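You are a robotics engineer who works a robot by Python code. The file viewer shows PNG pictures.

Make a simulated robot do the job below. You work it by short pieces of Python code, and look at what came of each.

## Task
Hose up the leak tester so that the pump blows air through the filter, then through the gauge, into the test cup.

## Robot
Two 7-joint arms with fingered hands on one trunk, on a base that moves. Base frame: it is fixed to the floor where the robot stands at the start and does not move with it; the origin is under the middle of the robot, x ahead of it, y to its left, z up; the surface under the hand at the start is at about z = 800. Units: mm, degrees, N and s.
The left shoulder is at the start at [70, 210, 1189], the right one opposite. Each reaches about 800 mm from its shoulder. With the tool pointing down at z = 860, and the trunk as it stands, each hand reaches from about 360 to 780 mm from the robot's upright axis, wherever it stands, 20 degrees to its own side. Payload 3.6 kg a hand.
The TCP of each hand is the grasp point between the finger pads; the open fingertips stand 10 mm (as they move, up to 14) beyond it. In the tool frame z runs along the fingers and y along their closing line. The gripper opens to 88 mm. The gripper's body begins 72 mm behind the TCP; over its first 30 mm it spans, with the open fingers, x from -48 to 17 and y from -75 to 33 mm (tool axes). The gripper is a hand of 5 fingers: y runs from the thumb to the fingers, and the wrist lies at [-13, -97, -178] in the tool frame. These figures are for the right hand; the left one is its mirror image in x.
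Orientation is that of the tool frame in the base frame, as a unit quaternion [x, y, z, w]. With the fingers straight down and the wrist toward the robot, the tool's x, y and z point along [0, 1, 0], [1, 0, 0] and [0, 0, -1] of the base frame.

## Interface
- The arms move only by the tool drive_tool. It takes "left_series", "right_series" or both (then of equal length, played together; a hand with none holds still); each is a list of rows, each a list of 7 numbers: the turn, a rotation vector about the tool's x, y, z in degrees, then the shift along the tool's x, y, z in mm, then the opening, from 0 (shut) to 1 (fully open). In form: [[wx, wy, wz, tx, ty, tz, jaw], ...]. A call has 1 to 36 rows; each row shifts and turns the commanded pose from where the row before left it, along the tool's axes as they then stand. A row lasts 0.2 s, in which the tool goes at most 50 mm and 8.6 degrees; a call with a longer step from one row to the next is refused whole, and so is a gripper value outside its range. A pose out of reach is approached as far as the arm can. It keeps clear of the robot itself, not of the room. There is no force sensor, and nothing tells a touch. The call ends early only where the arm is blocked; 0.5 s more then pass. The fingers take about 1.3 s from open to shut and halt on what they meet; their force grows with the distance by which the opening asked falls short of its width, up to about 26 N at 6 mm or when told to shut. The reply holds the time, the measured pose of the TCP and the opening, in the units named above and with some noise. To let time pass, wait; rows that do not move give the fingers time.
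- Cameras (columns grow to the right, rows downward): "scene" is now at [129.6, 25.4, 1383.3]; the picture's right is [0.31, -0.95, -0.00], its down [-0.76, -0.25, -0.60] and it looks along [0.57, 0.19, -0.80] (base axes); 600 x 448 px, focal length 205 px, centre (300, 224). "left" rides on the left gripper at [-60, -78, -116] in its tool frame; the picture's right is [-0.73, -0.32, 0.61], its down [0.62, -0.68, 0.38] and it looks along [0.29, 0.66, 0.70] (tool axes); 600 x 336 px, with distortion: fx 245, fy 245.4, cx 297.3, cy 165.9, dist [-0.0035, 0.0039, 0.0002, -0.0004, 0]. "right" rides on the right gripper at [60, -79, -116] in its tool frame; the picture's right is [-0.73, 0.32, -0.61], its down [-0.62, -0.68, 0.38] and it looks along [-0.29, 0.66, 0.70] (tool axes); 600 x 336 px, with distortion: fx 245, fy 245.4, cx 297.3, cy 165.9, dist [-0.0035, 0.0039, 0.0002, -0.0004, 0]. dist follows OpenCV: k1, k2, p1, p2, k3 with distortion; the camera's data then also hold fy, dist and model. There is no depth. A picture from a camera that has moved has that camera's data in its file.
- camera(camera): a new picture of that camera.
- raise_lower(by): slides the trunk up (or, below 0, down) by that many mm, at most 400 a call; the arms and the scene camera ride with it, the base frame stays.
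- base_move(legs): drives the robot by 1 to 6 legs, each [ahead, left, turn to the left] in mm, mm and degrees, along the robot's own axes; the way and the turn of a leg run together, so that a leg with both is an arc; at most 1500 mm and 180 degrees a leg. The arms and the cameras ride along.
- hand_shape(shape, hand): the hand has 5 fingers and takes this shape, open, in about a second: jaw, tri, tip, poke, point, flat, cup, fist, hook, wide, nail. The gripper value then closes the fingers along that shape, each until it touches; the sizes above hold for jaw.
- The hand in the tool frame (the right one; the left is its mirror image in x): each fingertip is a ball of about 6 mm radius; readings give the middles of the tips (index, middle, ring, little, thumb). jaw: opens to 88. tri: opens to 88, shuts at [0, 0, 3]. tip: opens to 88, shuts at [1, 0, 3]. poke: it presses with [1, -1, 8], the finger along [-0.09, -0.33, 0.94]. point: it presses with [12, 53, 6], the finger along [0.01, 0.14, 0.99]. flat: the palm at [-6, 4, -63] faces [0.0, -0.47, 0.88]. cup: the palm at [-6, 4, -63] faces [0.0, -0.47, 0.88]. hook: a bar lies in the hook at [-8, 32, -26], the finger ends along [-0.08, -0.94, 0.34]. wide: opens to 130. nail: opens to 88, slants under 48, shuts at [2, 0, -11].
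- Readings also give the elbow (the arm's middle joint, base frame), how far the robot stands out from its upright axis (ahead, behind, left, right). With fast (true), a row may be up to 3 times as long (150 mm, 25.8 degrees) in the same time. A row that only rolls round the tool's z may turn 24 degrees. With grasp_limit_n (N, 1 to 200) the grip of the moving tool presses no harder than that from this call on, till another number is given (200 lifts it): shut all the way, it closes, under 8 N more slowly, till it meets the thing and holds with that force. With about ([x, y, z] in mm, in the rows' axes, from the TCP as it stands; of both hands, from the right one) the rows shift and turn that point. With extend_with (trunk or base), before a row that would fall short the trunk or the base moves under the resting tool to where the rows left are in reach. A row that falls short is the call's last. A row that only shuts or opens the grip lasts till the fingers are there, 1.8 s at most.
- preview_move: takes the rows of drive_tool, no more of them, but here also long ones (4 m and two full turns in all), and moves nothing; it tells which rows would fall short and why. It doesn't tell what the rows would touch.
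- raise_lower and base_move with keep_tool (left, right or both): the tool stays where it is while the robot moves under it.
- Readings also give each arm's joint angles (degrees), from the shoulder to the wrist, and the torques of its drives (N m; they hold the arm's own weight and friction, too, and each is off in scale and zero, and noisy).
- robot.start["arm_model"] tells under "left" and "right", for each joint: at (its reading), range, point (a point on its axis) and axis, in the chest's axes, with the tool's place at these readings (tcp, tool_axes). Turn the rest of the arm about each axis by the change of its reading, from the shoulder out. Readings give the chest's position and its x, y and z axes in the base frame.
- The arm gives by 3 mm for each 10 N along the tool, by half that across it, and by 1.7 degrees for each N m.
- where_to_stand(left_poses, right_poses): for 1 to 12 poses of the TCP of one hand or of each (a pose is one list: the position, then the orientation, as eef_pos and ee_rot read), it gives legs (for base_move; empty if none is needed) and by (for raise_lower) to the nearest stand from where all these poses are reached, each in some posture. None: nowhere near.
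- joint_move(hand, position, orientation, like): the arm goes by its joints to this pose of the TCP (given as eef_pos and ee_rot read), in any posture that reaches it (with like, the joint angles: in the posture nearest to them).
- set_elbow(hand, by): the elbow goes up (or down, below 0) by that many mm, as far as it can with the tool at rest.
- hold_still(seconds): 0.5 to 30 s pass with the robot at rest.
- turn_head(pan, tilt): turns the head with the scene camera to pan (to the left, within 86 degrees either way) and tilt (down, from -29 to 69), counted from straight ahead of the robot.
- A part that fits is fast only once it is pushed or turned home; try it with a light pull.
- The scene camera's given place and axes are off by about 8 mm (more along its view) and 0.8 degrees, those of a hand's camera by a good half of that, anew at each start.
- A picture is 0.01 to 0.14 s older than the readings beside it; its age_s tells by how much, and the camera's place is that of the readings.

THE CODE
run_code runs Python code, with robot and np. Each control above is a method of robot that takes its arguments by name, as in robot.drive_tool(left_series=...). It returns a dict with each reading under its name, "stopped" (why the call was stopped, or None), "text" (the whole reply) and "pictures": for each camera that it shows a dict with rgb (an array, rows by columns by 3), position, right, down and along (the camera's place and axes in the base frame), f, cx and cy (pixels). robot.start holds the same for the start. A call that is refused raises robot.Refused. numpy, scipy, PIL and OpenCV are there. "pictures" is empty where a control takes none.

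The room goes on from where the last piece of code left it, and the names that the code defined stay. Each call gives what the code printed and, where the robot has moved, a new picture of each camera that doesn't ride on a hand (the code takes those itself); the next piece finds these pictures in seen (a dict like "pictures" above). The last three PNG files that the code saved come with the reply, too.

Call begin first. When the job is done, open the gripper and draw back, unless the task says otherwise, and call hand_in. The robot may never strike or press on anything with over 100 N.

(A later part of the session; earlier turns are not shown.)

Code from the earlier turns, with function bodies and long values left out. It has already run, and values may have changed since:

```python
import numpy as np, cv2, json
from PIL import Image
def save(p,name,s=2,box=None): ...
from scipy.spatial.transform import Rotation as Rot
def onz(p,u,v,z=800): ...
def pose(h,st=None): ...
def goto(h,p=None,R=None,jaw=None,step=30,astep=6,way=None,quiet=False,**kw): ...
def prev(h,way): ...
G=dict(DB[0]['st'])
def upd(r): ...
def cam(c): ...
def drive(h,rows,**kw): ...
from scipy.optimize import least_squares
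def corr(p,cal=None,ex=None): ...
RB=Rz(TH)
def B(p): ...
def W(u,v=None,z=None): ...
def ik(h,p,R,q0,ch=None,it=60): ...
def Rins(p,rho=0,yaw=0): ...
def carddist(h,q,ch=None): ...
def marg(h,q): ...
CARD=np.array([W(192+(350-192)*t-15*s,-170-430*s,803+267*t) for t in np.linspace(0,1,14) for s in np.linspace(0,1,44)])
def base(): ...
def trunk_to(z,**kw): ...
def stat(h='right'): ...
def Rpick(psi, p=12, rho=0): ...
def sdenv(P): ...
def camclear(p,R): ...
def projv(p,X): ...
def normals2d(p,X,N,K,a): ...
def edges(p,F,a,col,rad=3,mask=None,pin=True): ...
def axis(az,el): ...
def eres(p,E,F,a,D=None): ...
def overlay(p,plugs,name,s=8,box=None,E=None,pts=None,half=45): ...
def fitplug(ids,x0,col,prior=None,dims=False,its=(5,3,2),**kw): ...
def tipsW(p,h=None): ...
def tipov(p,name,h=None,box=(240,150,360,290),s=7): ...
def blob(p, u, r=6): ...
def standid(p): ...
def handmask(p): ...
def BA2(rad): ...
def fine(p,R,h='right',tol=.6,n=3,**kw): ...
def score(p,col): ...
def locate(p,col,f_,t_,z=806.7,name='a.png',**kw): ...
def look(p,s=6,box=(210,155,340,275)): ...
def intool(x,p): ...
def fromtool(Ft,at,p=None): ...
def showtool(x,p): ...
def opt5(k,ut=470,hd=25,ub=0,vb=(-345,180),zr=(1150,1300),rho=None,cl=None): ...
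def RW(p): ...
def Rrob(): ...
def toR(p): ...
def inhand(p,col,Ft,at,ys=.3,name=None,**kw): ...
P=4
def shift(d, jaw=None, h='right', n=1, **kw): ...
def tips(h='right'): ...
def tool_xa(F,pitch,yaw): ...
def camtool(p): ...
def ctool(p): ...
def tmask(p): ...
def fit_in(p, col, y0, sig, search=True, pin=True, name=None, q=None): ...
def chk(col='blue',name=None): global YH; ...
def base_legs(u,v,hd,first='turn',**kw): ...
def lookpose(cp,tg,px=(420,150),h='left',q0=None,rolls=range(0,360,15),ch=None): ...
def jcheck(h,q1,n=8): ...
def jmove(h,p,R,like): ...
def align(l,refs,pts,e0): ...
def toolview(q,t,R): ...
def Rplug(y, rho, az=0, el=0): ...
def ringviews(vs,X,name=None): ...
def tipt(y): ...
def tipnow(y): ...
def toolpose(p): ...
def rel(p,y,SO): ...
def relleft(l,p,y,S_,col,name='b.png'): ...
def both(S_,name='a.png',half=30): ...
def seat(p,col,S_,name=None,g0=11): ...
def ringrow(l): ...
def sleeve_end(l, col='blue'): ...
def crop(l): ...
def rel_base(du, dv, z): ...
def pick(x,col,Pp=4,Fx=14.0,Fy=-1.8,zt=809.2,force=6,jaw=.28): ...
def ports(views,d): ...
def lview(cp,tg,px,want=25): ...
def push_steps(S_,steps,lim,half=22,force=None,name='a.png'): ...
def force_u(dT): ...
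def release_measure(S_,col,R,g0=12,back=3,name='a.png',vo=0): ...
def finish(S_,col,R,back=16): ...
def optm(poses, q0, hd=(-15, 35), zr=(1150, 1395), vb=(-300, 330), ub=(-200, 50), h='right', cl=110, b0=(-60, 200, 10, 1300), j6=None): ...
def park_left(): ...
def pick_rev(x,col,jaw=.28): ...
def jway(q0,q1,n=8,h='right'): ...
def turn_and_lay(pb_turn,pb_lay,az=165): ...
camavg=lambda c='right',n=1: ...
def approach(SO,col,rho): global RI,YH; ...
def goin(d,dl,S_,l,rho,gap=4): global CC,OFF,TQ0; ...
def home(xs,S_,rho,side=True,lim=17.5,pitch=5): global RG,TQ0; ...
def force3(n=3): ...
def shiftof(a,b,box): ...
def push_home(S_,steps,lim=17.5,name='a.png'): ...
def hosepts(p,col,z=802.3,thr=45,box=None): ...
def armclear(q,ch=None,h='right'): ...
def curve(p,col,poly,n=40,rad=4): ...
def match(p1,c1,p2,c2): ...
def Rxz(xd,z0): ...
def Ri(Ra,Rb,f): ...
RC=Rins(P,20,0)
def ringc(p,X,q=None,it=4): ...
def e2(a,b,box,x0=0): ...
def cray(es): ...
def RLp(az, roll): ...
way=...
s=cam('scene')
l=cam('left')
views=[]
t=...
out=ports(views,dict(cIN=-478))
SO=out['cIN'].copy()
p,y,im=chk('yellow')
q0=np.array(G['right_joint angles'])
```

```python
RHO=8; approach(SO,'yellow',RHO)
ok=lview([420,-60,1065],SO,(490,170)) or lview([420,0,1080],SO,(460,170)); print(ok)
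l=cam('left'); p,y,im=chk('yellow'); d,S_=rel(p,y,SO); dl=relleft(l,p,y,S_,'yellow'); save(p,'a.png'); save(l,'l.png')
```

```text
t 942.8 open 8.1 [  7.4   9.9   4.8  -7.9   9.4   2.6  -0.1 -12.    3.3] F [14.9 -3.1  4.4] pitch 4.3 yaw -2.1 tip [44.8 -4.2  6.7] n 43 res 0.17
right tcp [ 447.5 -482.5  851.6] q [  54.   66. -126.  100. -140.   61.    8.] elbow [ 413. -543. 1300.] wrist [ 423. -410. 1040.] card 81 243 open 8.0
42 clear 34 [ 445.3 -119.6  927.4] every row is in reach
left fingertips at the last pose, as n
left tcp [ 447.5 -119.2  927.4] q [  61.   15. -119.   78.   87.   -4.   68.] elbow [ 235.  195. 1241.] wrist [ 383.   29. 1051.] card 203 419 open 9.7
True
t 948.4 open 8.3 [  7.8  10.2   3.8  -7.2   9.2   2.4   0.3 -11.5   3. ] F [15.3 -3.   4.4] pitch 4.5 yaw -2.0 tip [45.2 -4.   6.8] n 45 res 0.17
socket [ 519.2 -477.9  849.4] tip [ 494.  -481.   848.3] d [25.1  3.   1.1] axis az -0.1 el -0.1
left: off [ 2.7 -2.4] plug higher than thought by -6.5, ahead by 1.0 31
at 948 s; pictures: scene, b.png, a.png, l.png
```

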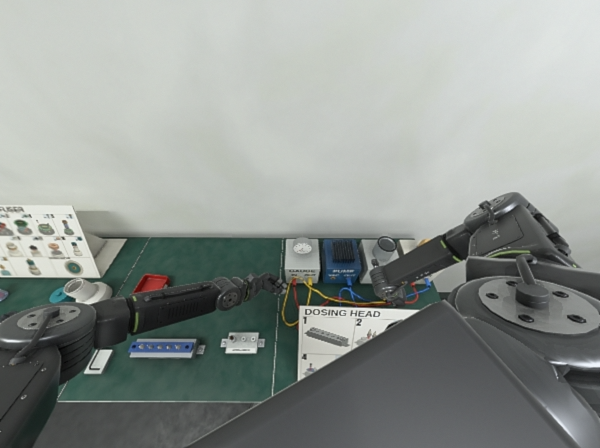

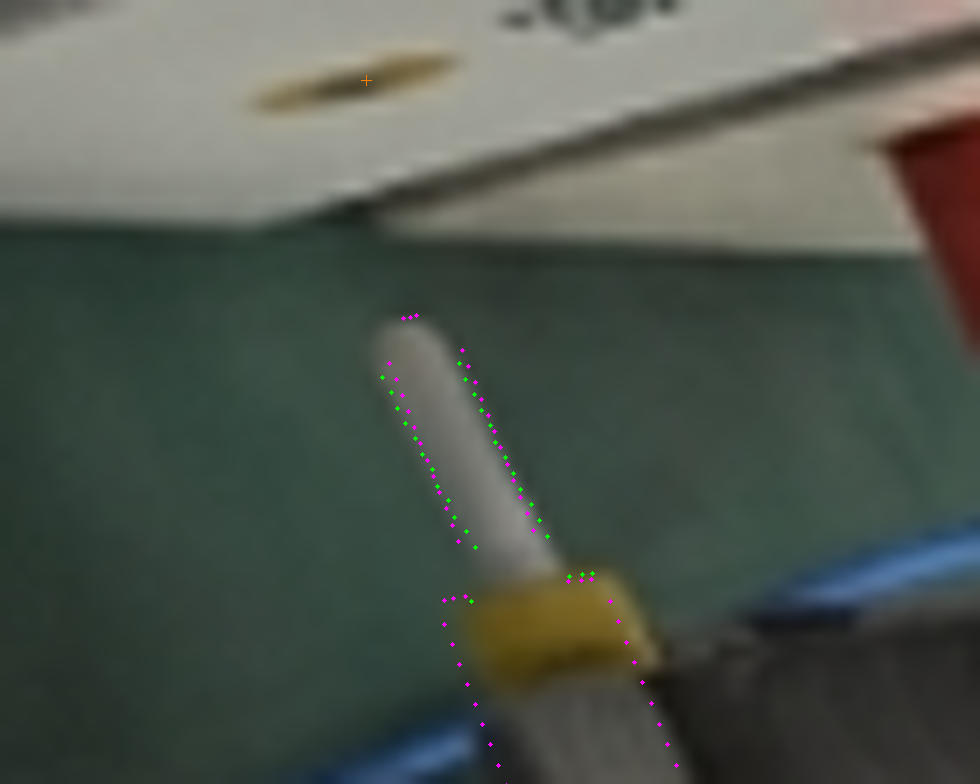

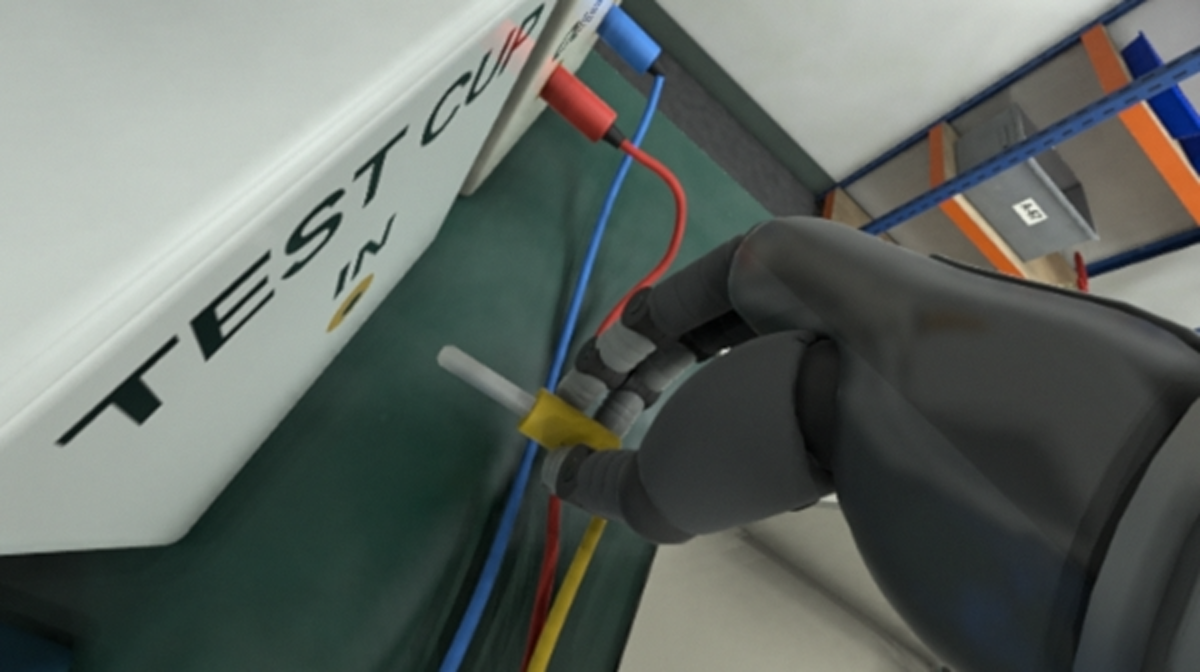

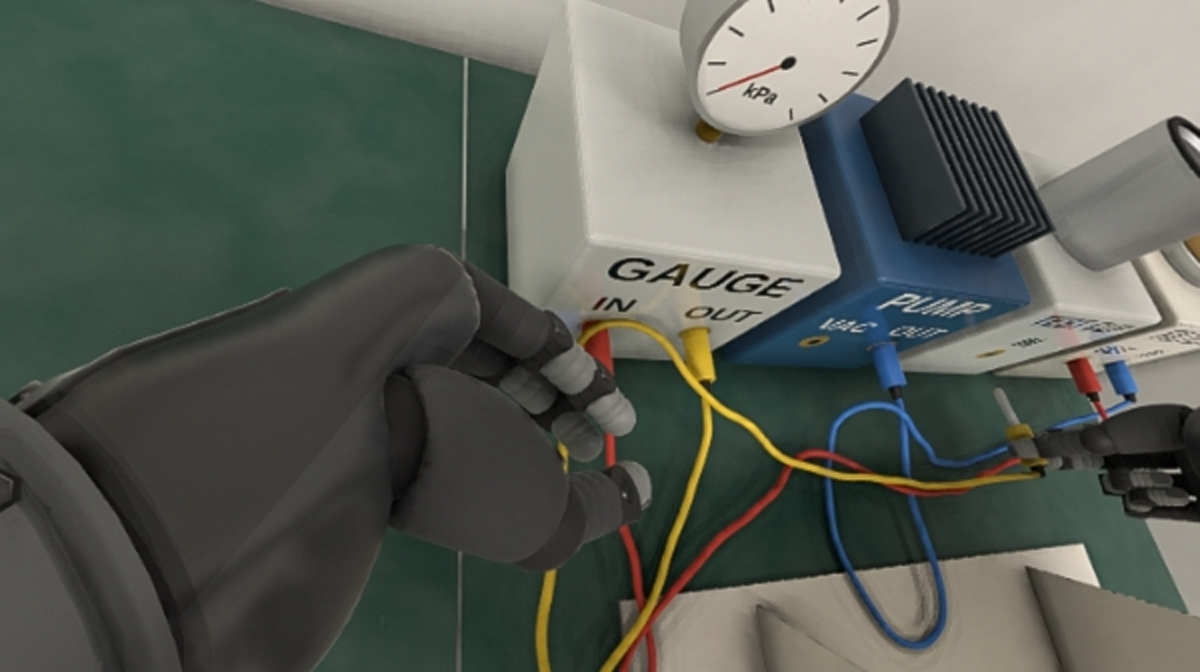

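```python
def joint(l,p,y0,S_,col,name='b.png',sig=(3,2.5,2.5,12,8)):
    ql_=corr(l); off=ringc(l,W(S_))-projv(ql_,W(S_)); ql_['cx']+=off[0]; ql_['cy']+=off[1]
    qr=ctool(p); m=tmask(p); t,R=toolpose(p); y=np.array(y0,float); y0=y.copy()
    def wl(y): F,a=tool_xa(y[:3],*y[3:]); return t+R@F,R@a
    for rad in(4,3,2.5,2):
        Er=edges(qr,*tool_xa(y[:3],*y[3:]),col,min(rad,3),mask=m); El=[e for e in edges(ql_,*wl(y),col,rad) if e[3] in(1,2)]
        y=least_squares(lambda y:np.r_[eres(qr,Er,*tool_xa(y[:3],*y[3:]))/.5,eres(ql_,El,*wl(y))/.3,(y-y0)/sig],y,loss='soft_l1').x
    F,a=wl(y); ab=B(a); T=B(F+30*a); print('y',y,'tip',T,'d',S_-T,'az %.1f el %.1f'%(np.degrees(np.arctan2(ab[1],ab[0])),np.degrees(np.arcsin(ab[2]))),len(Er),len(El))
    c0=projv(ql_,F+20*a).round().astype(int)
    im1=overlay(ql_,[(F,a)],None,12,(c0[0]-30,c0[1]-30,c0[0]+30,c0[1]+30),E=El,pts=[W(S_)]); im2=overlay(qr,[tool_xa(y[:3],*y[3:])],None,6,(210,155,340,275),E=Er)
    Image.fromarray(np.hstack([im1,im2])).save(name); return y,S_-T
y1=y+[0,1.2,2.5,7,6]; yj,dj=joint(l,p,y1,S_,'yellow')
```

```text
y [14.9 -0.7  8.1 13.1  3.1] tip [ 493.4 -484.7  839.6] d [25.8  6.7  9.8] az -3.9 el -9.4 46 30
at 948 s; pictures: b.png
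```

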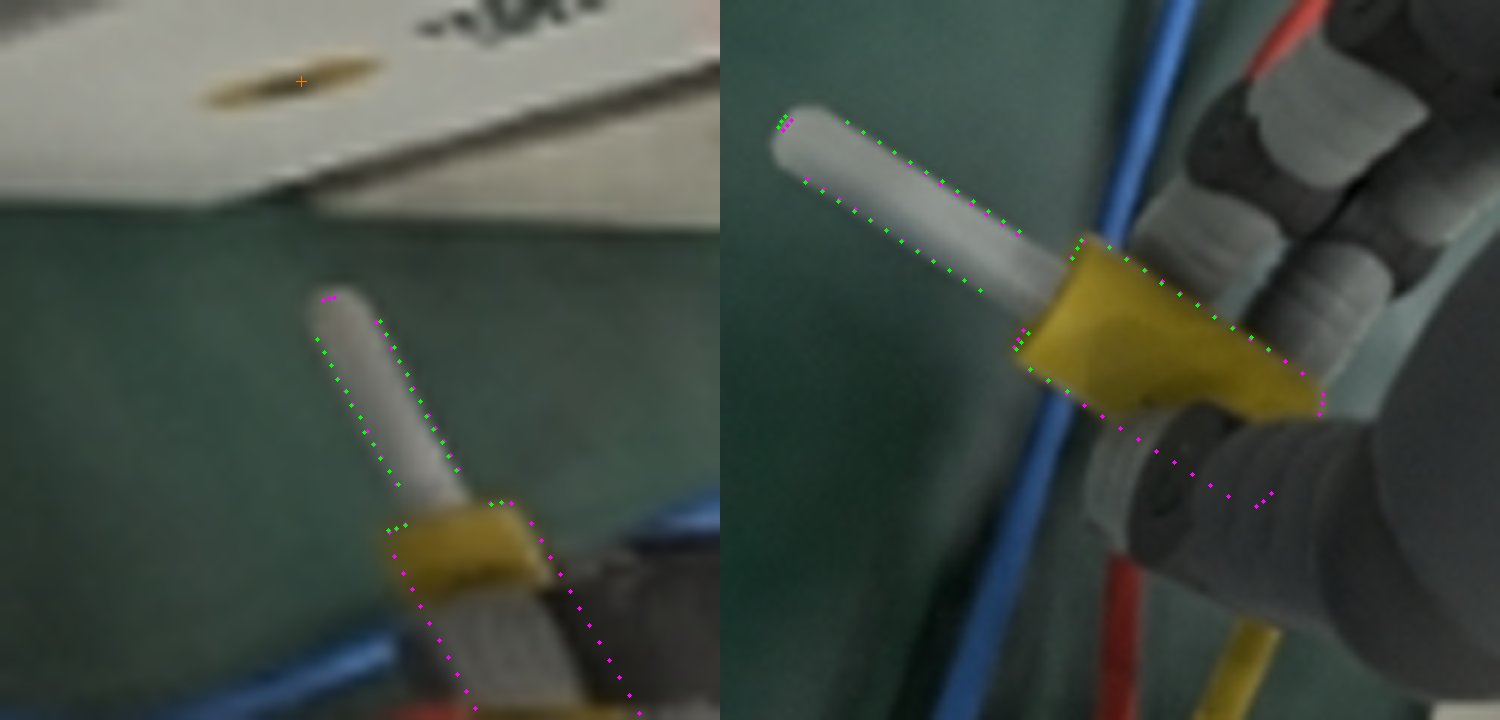

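```python
q0=np.array(G['right_joint angles'])
for el in (0,-2,-3.5,-5):
    R_=Rplug(yj,RHO,0,el); o=[]
    for du in(-10,-4,6,18):
        p_=W(S_+[du,0,0])-R_@tipt(yj); q=ik('right',p_,R_,q0); o.append((round(camclear(p_,R_)),round(marg('right',q)),round(carddist('right',q)[0])))
    print(el,o)
print(B(CARD[np.argsort(-CARD[:,2])[:200:40]].T).T if False else (CARD@RB)[np.argsort(-CARD[:,2])[:5]])
```

```text
0 [(54, 10, 65), (52, 11, 70), (45, 12, 79), (36, 13, 90)]
-2 [(53, 13, 71), (49, 13, 76), (42, 15, 85), (33, 16, 96)]
-3.5 [(50, 15, 75), (46, 15, 81), (39, 17, 90), (31, 18, 100)]
-5 [(48, 17, 80), (44, 18, 85), (37, 19, 94), (30, 21, 105)]
[[ 335.  -600.  1070. ]
 [ 335.3 -590.  1070. ]
 [ 335.7 -580.  1070. ]
 [ 336.  -570.  1070. ]
 [ 350.  -170.  1070. ]]
at 948 s; pictures: none, as the robot has not moved
```

```python
YH=yj.copy(); RI=Rplug(yj,RHO,0,-3.5); p0,R0=pose('right')
goto('right',way=[(W(S_+[-10,0,0])-R0@tipt(yj),R0),(W(S_+[-9,0,0])-RI@tipt(yj),RI)],step=8,astep=2,quiet=True); upd(robot.hold_still(seconds=.5)); stat(); print(tips())
l=cam('left'); p=cam('right'); qq=corr(p); c=ringc(p,W(S_)); S2=B(onz(qq,*c,849.4)); print('socket',S2); save(p,'a.png',8,(170,125,300,235))
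yj2,dj=joint(l,p,yj,S2,'yellow')
```

```text
right tcp [ 463.8 -478.7  857.1] q [  53.   67. -125.  102. -149.   62.   12.] elbow [ 412. -548. 1301.] wrist [ 417. -411. 1042.] card 75 243 open 8.2
[  7.8  10.2   3.8  -7.3  11.2   2.9   0.4 -12.5   3.7]
socket [ 519.8 -478.2  849.4]
y [15.1 -2.6  5.8 13.6  1.6] tip [ 510.3 -477.   850.8] d [ 9.6 -1.2 -1.4] az 1.5 el -4.0 45 28
at 951 s; pictures: scene, a.png, b.png
```

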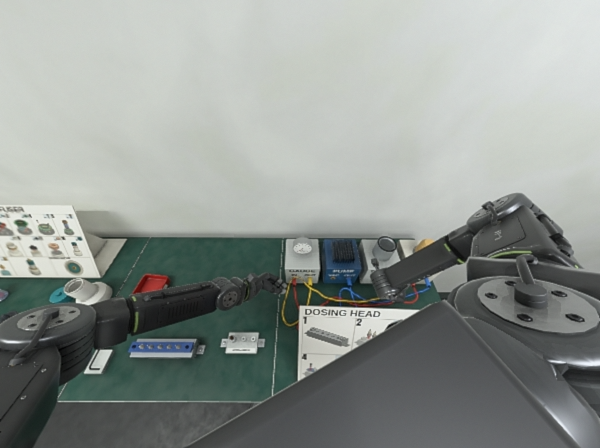

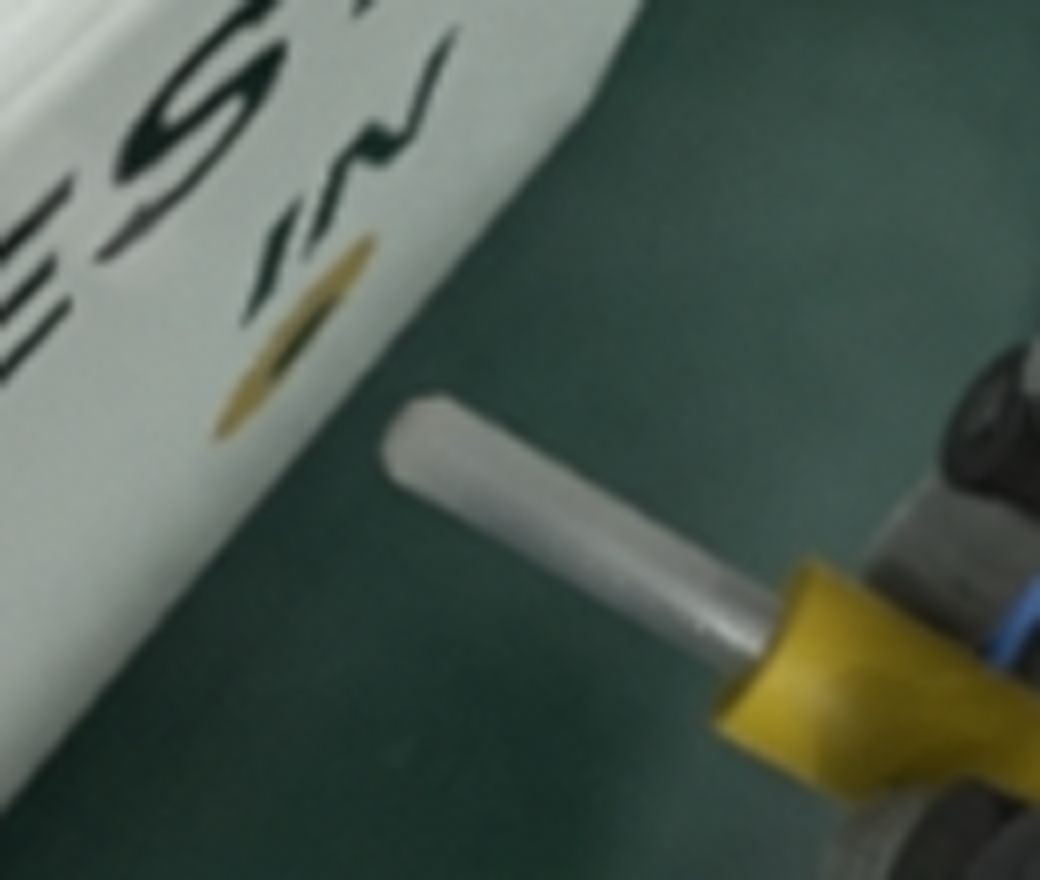

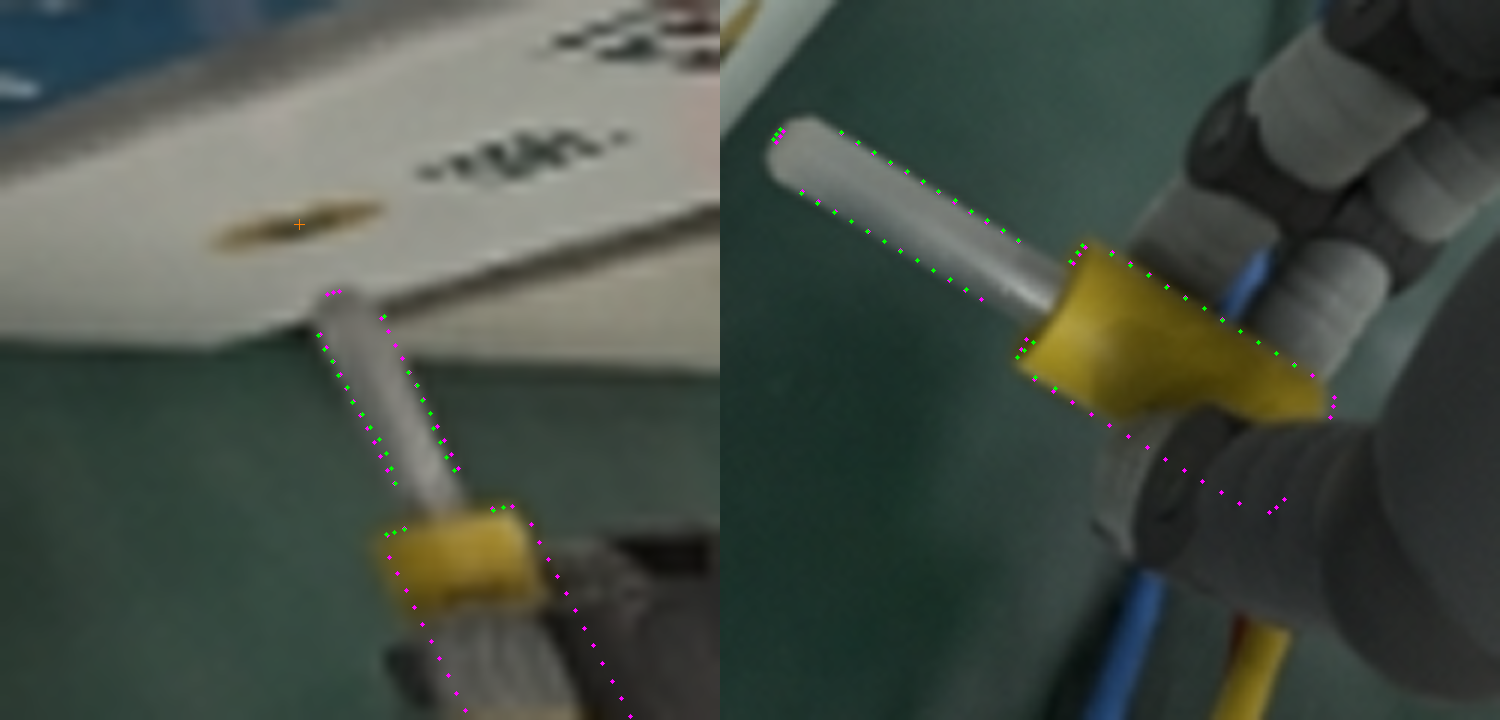

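```python
p0,R0=pose('right'); t,R=toolpose(p); Rn=Rplug(yj2,RHO,0,-2.2)
dR=Rn@R.T; tipw=R@tipt(yj2); dp=W(dj+[-3,0,0])+tipw-dR@tipw
rv=Rot.from_matrix(R.T@Rn).as_rotvec(degrees=True); tt=R.T@dp; print(rv,B(dp))
drive('right',[[*map(float,rv/3),*map(float,tt/3),0]]*3); upd(robot.hold_still(seconds=.5)); stat(); RI=Rn
l=cam('left'); p=cam('right'); qq=corr(p); c=ringc(p,W(S2)); S3=B(onz(qq,*c,849.4)); print('socket',S3)
yj3,dj3=joint(l,p,yj2,S2,'yellow'); t,R=toolpose(p); F,a_=tool_xa(yj3[:3],*yj3[3:]); overlay(qq,[(t+R@F,R@a_)],'a.png',12,(185,140,265,210),pts=[t+R@(F+a_*k) for k in(30,33)])
```

```text
[-0.5  2.   1.1] [ 6.3 -0.1 -2.9]
right tcp [ 471.5 -479.3  855.1] q [  52.   66. -125.  100. -150.   63.   15.] elbow [ 413. -545. 1297.] wrist [ 419. -408. 1038.] card 77 239 open 10.2
socket [ 519.6 -479.2  849.4]
y [15.2 -1.8  6.6 15.6  3. ] tip [ 517.7 -479.   848.8] d [2.2 0.8 0.6] az -1.0 el -4.2 45 26
at 953 s; pictures: scene, b.png, a.png
```

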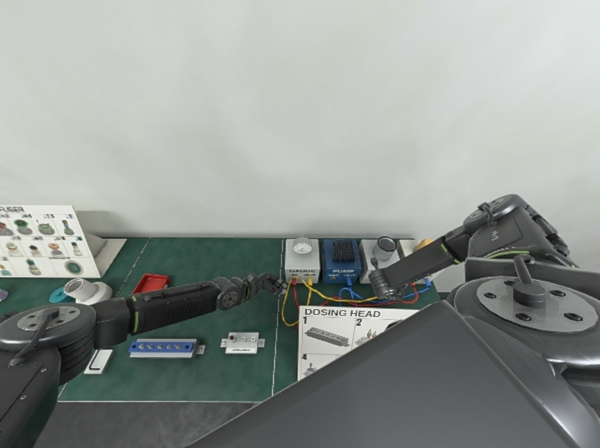

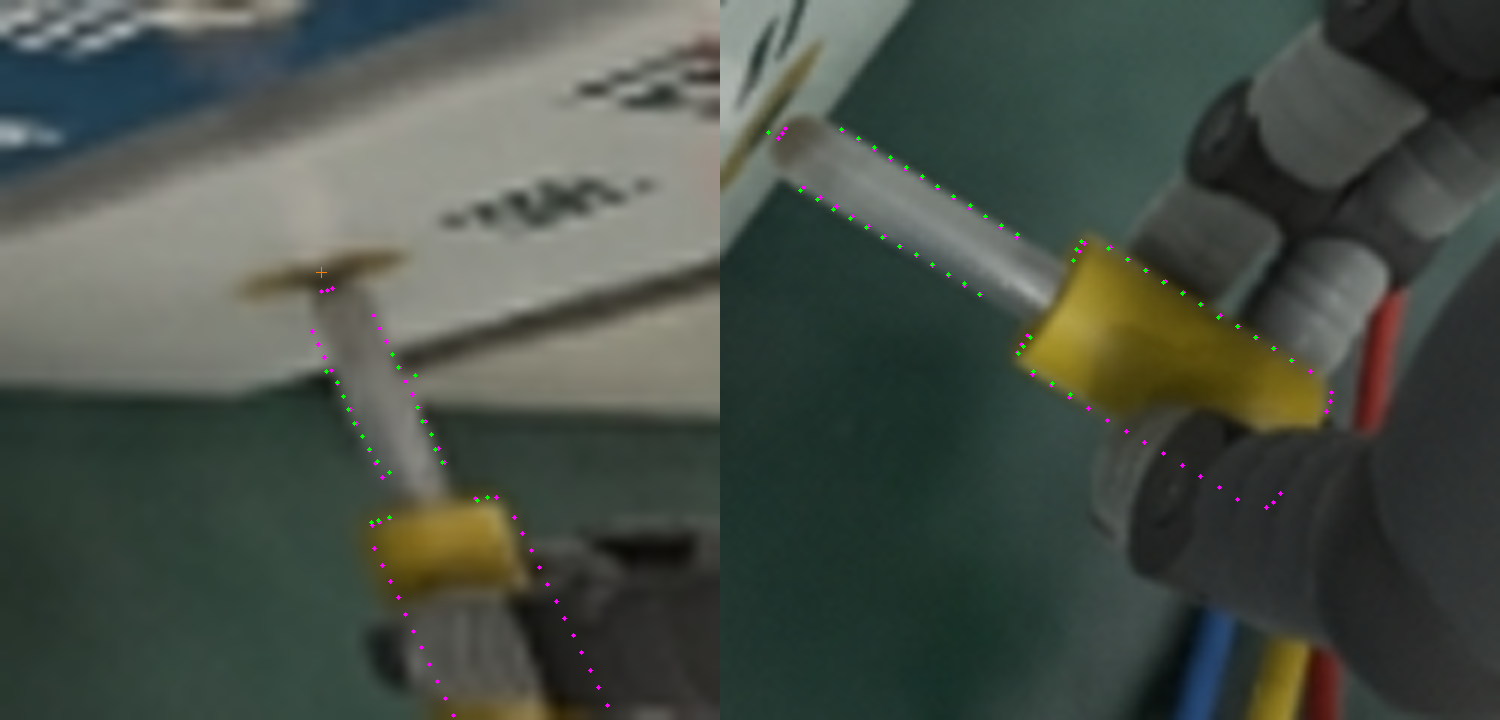

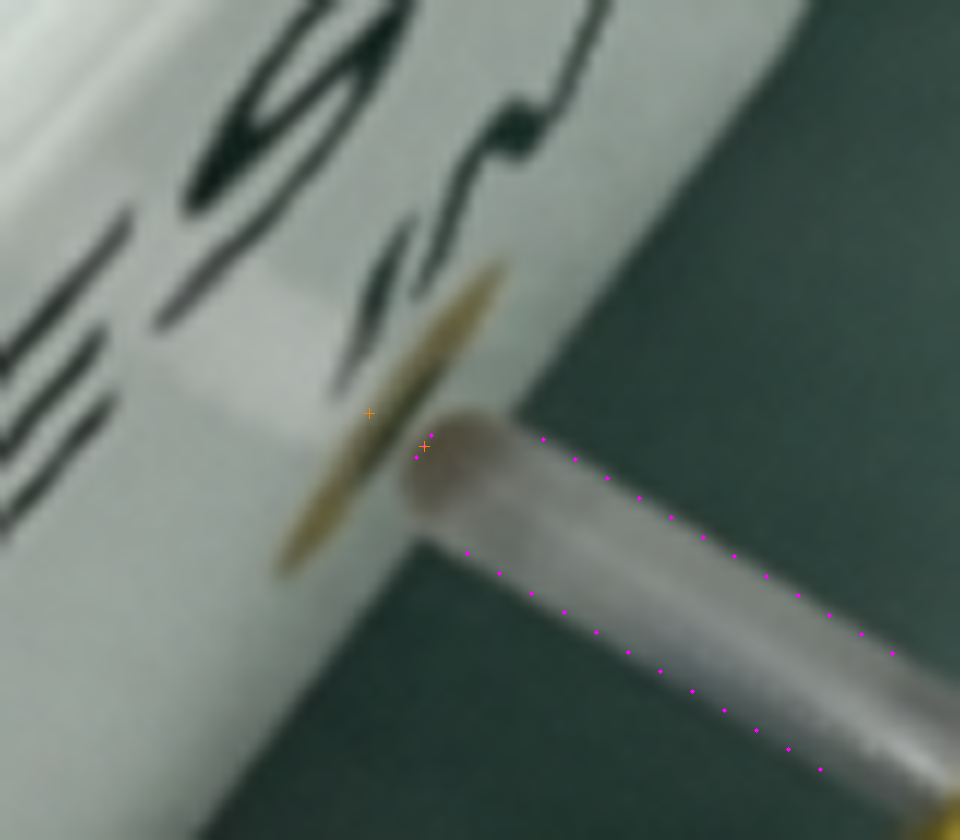

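```python
HALF=28; S_=S2.copy(); qq=corr(l); OFF=ringc(l,W(S_))-projv(qq,W(S_)); CC=(projv(qq,W(S_+[-18,0,0]))+OFF).round().astype(int); TQ0=np.array(G['right_joint torques'])
ims=[]
for st in [(3,0,0),(3,0,-.2),(3,0,-.7),(3,0,-.8)]:
    shift(st,n=2); Fz=force_u(np.array(G['right_joint torques'])-TQ0); print(B(pose('right')[0]),tips(),'F %.1f'%Fz)
    ims.append(cv2.resize(overlay(cam('left'),[],None,12,(CC[0]-HALF,CC[1]-HALF,CC[0]+HALF,CC[1]+HALF)),(400,400),interpolation=cv2.INTER_AREA))
    if Fz>3.5: print('limit'); break
Image.fromarray(np.hstack(ims)).save('a.png'); p=cam('right'); save(p,'b.png',6,(185,135,345,275))
```

```text
[ 474.  -480.4  854.6] [  7.8  10.2   3.8  -7.3  11.2   2.9   0.6 -12.2   2.1] F -0.2
[ 477.1 -479.9  853.6] [  7.8  10.2   3.8  -7.3  11.2   2.9   0.6 -12.2   2.1] F 0.0
[ 480.  -480.   853.8] [  7.8  10.2   3.8  -7.    9.3   2.6   1.5 -11.8   3.2] F 0.3
[ 482.8 -479.8  852.9] [  7.8  10.2   3.8  -7.    9.3   2.6   1.5 -11.8   3.2] F 1.2
at 956 s; pictures: scene, a.png, b.png
```

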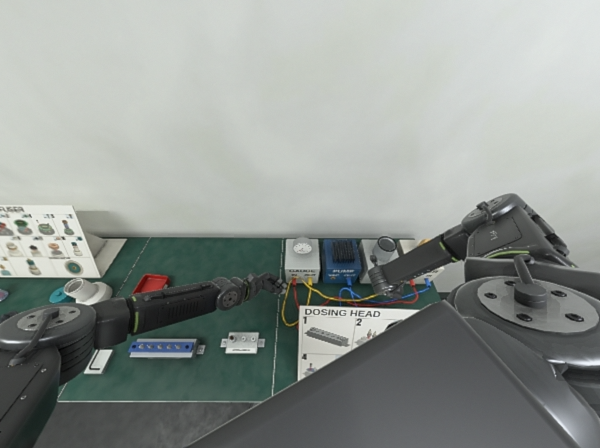

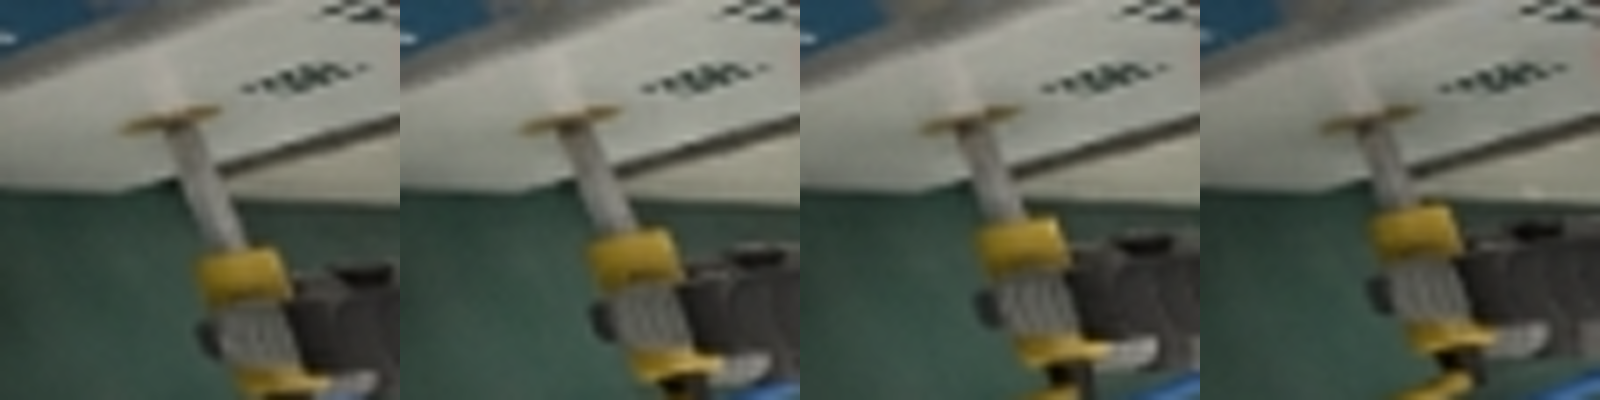

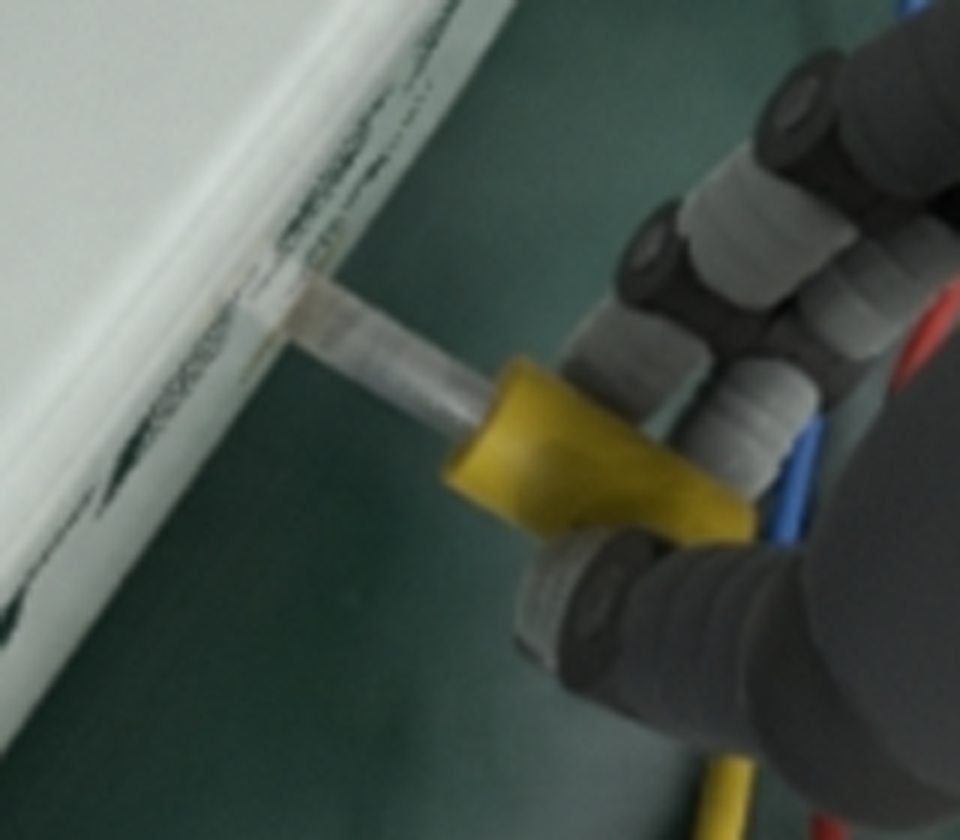

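```python
F_=push_steps(S_,[3,4,3,2,2],6.5,half=HALF,force=9)
```

```text
[ 485.1 -481.   851.5] open 9.1 [  7.6   9.6   3.1  -8.3   9.7   3.1   0.5 -11.8   2.6] F 4.2
[ 486.9 -480.9  852.9] open 9.5 [  7.6   9.6   3.1  -8.3   9.7   3.1  -1.3 -11.6   2.5] F 6.9
limit
at 958 s; pictures: scene, a.png
```

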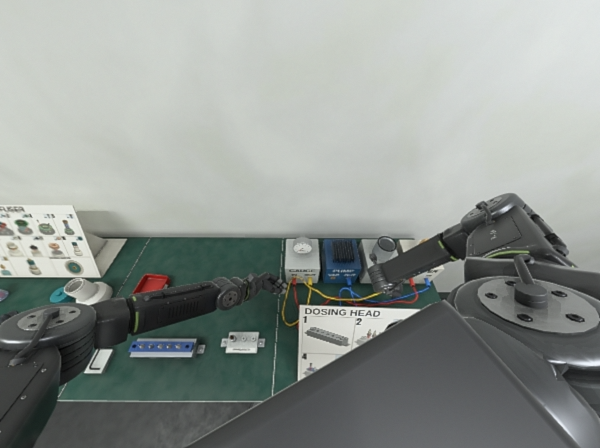

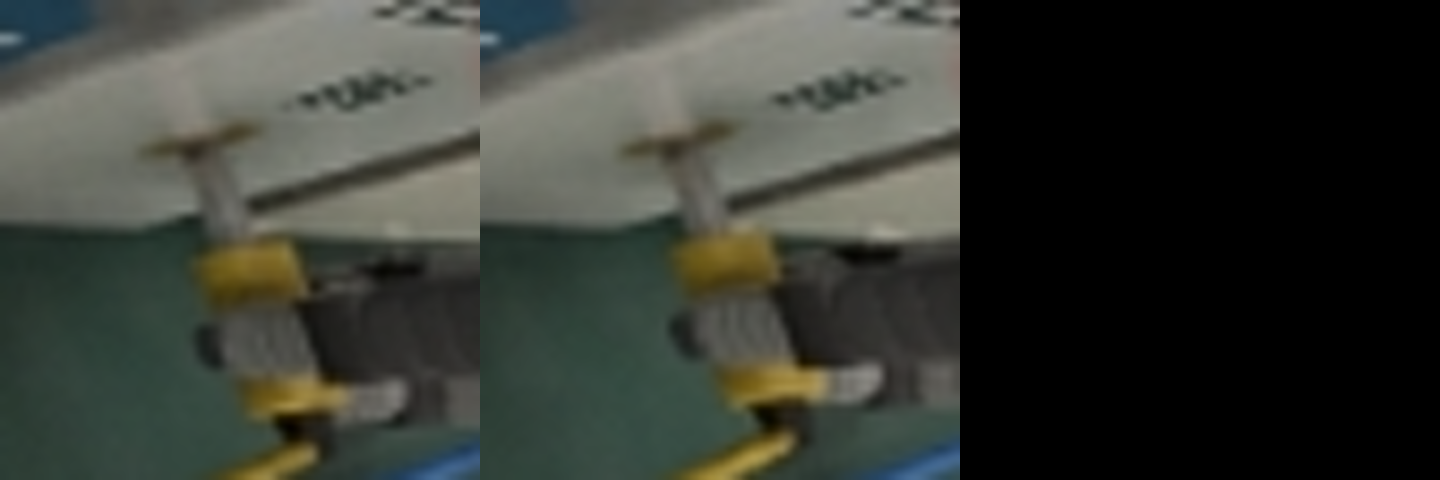

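```python
F_=push_home(S_,[2,2,2,2,2],10.3)
```

```text
[ 491.2 -480.3  853.4] [  7.6   9.6   3.1  -6.5   9.7   3.4   0.8 -12.1   2.1] F 3.2
[ 491.9 -480.   852.4] [  7.6  10.4   2.3  -6.5   9.7   3.4   0.8 -12.1   2.1] F 5.4
[ 493.  -480.   852.5] [  8.1   9.5   2.5  -7.8   9.6   3.4   1.7 -12.8   2.8] F 5.6
[ 494.5 -479.3  852.8] [  8.1   9.5   2.5  -7.8   9.6   3.4   1.7 -12.8   2.8] F 7.2
[ 496.9 -479.9  853.4] [  7.4   9.8   3.1  -7.8   9.6   3.4   0.2 -11.8   3.3] F 8.2
at 967 s; pictures: scene, a.png
```

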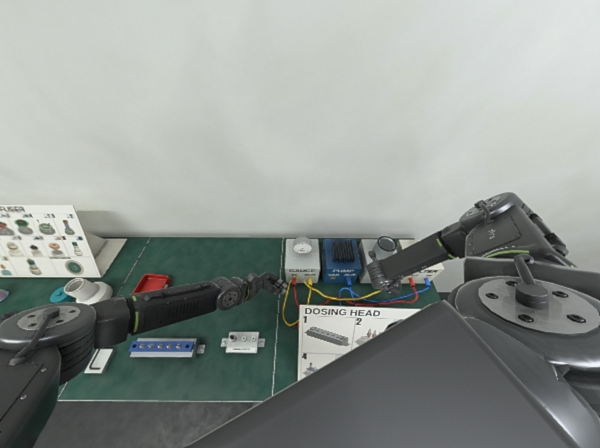

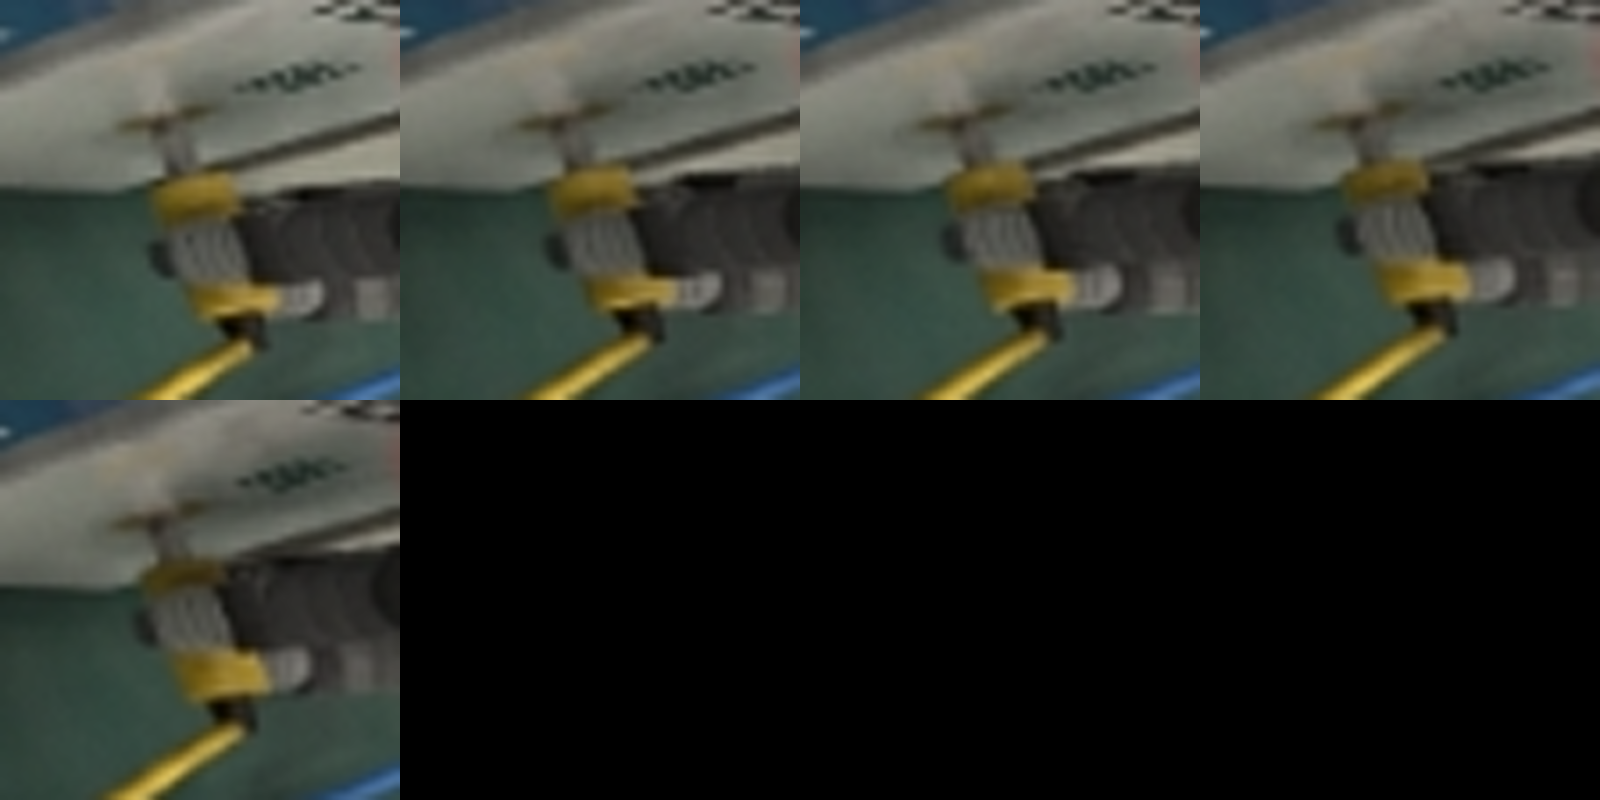

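```python
RI=Rins(4,9); xs,p=release_measure(S_,'yellow',RI,g0=12,back=3); save(p,'b.png')
```

```text
right tcp [ 455.6 -484.5  883.9] q [  56.   73. -123.  107. -142.   63.    2.] elbow [ 402. -570. 1325.] wrist [ 430. -419. 1076.] card 89 263 open 21.5
fit [ 508.6 -478.5  849.4   -0.7   -0.1] n [36] med res 0.14
gap 11.218846119843533
at 971 s; pictures: scene, a.png, b.png
```

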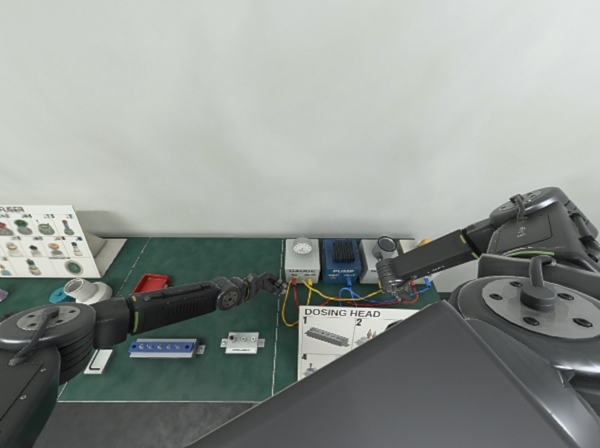

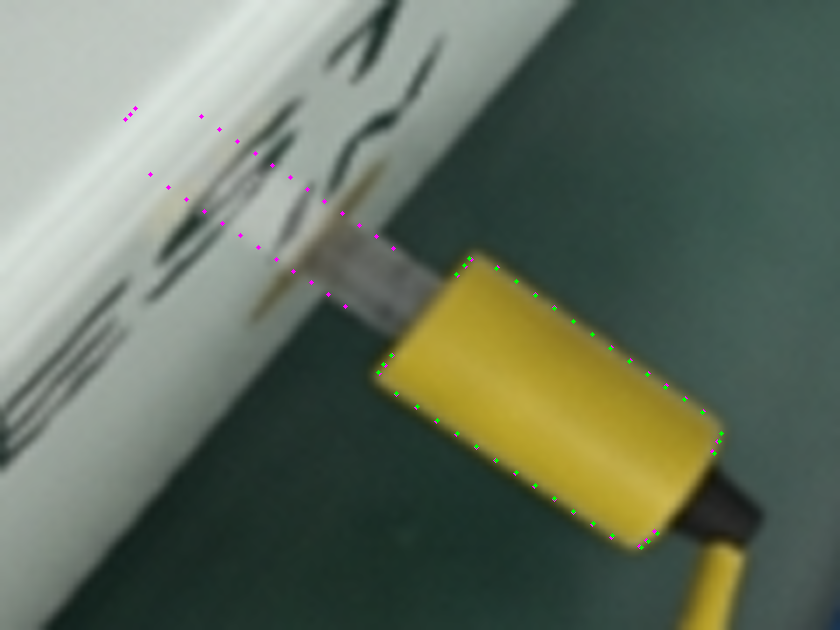

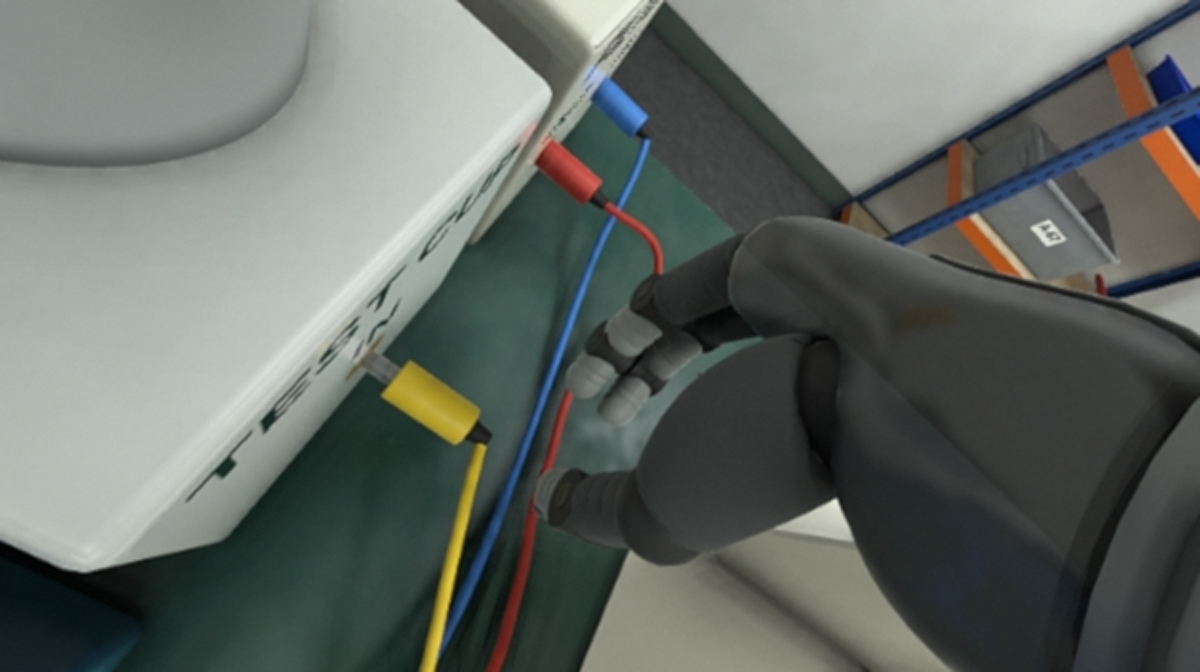

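```python
F_=home(xs,S_,9.5,side=True)
```

```text
[ 474.2 -480.1  851.9] [ 474.1 -480.7  851.6]
right tcp [ 474.2 -480.1  851.9] q [  55.   66. -125.   97. -140.   58.    3.] elbow [ 418. -545. 1303.] wrist [ 446. -415. 1042.] card 101 246 open 20.6
[ 474.1 -481.9  851.1] 0.1 [  0.9   4.1   3.2  -7.8  -2.7 -45.1   0.1  -7.1   2.6]
[ 474.7 -481.4  852.4] open 0.1 [  0.9   4.1   3.2  -6.8  -2.2 -48.5  -0.9  -8.7   3.3] F 7.3
[ 477.7 -481.1  851.7] open 0.1 [  0.4   4.7   3.5  -6.8  -2.2 -48.5  -2.2  -7.4   2.9] F 11.6
[ 478.7 -481.7  851.7] open 0.1 [  1.9   3.6   3.9  -6.8  -2.2 -48.5  -4.   -7.8   1.9] F 17.3
[ 483.3 -479.8  849.6] open 0.1 [  1.9   3.6   3.9  -6.8  -2.2 -48.5  -4.   -7.8   1.9] F 13.6
[ 486.3 -481.4  851.7] open 0.1 [  1.9   3.6   3.9  -6.8  -2.2 -48.5  -4.   -7.8   1.9] F 14.2
[ 488.  -481.   851.3] open 0.1 [  1.9   3.6   3.9  -6.8  -2.2 -48.5  -4.   -7.8   1.9] F 14.6
[ 489.4 -481.8  850.4] open 0.1 [  1.9   3.6   3.9  -6.8  -2.2 -48.5  -4.   -7.8   1.9] F 18.8
limit
at 985 s; pictures: scene, a.png
```

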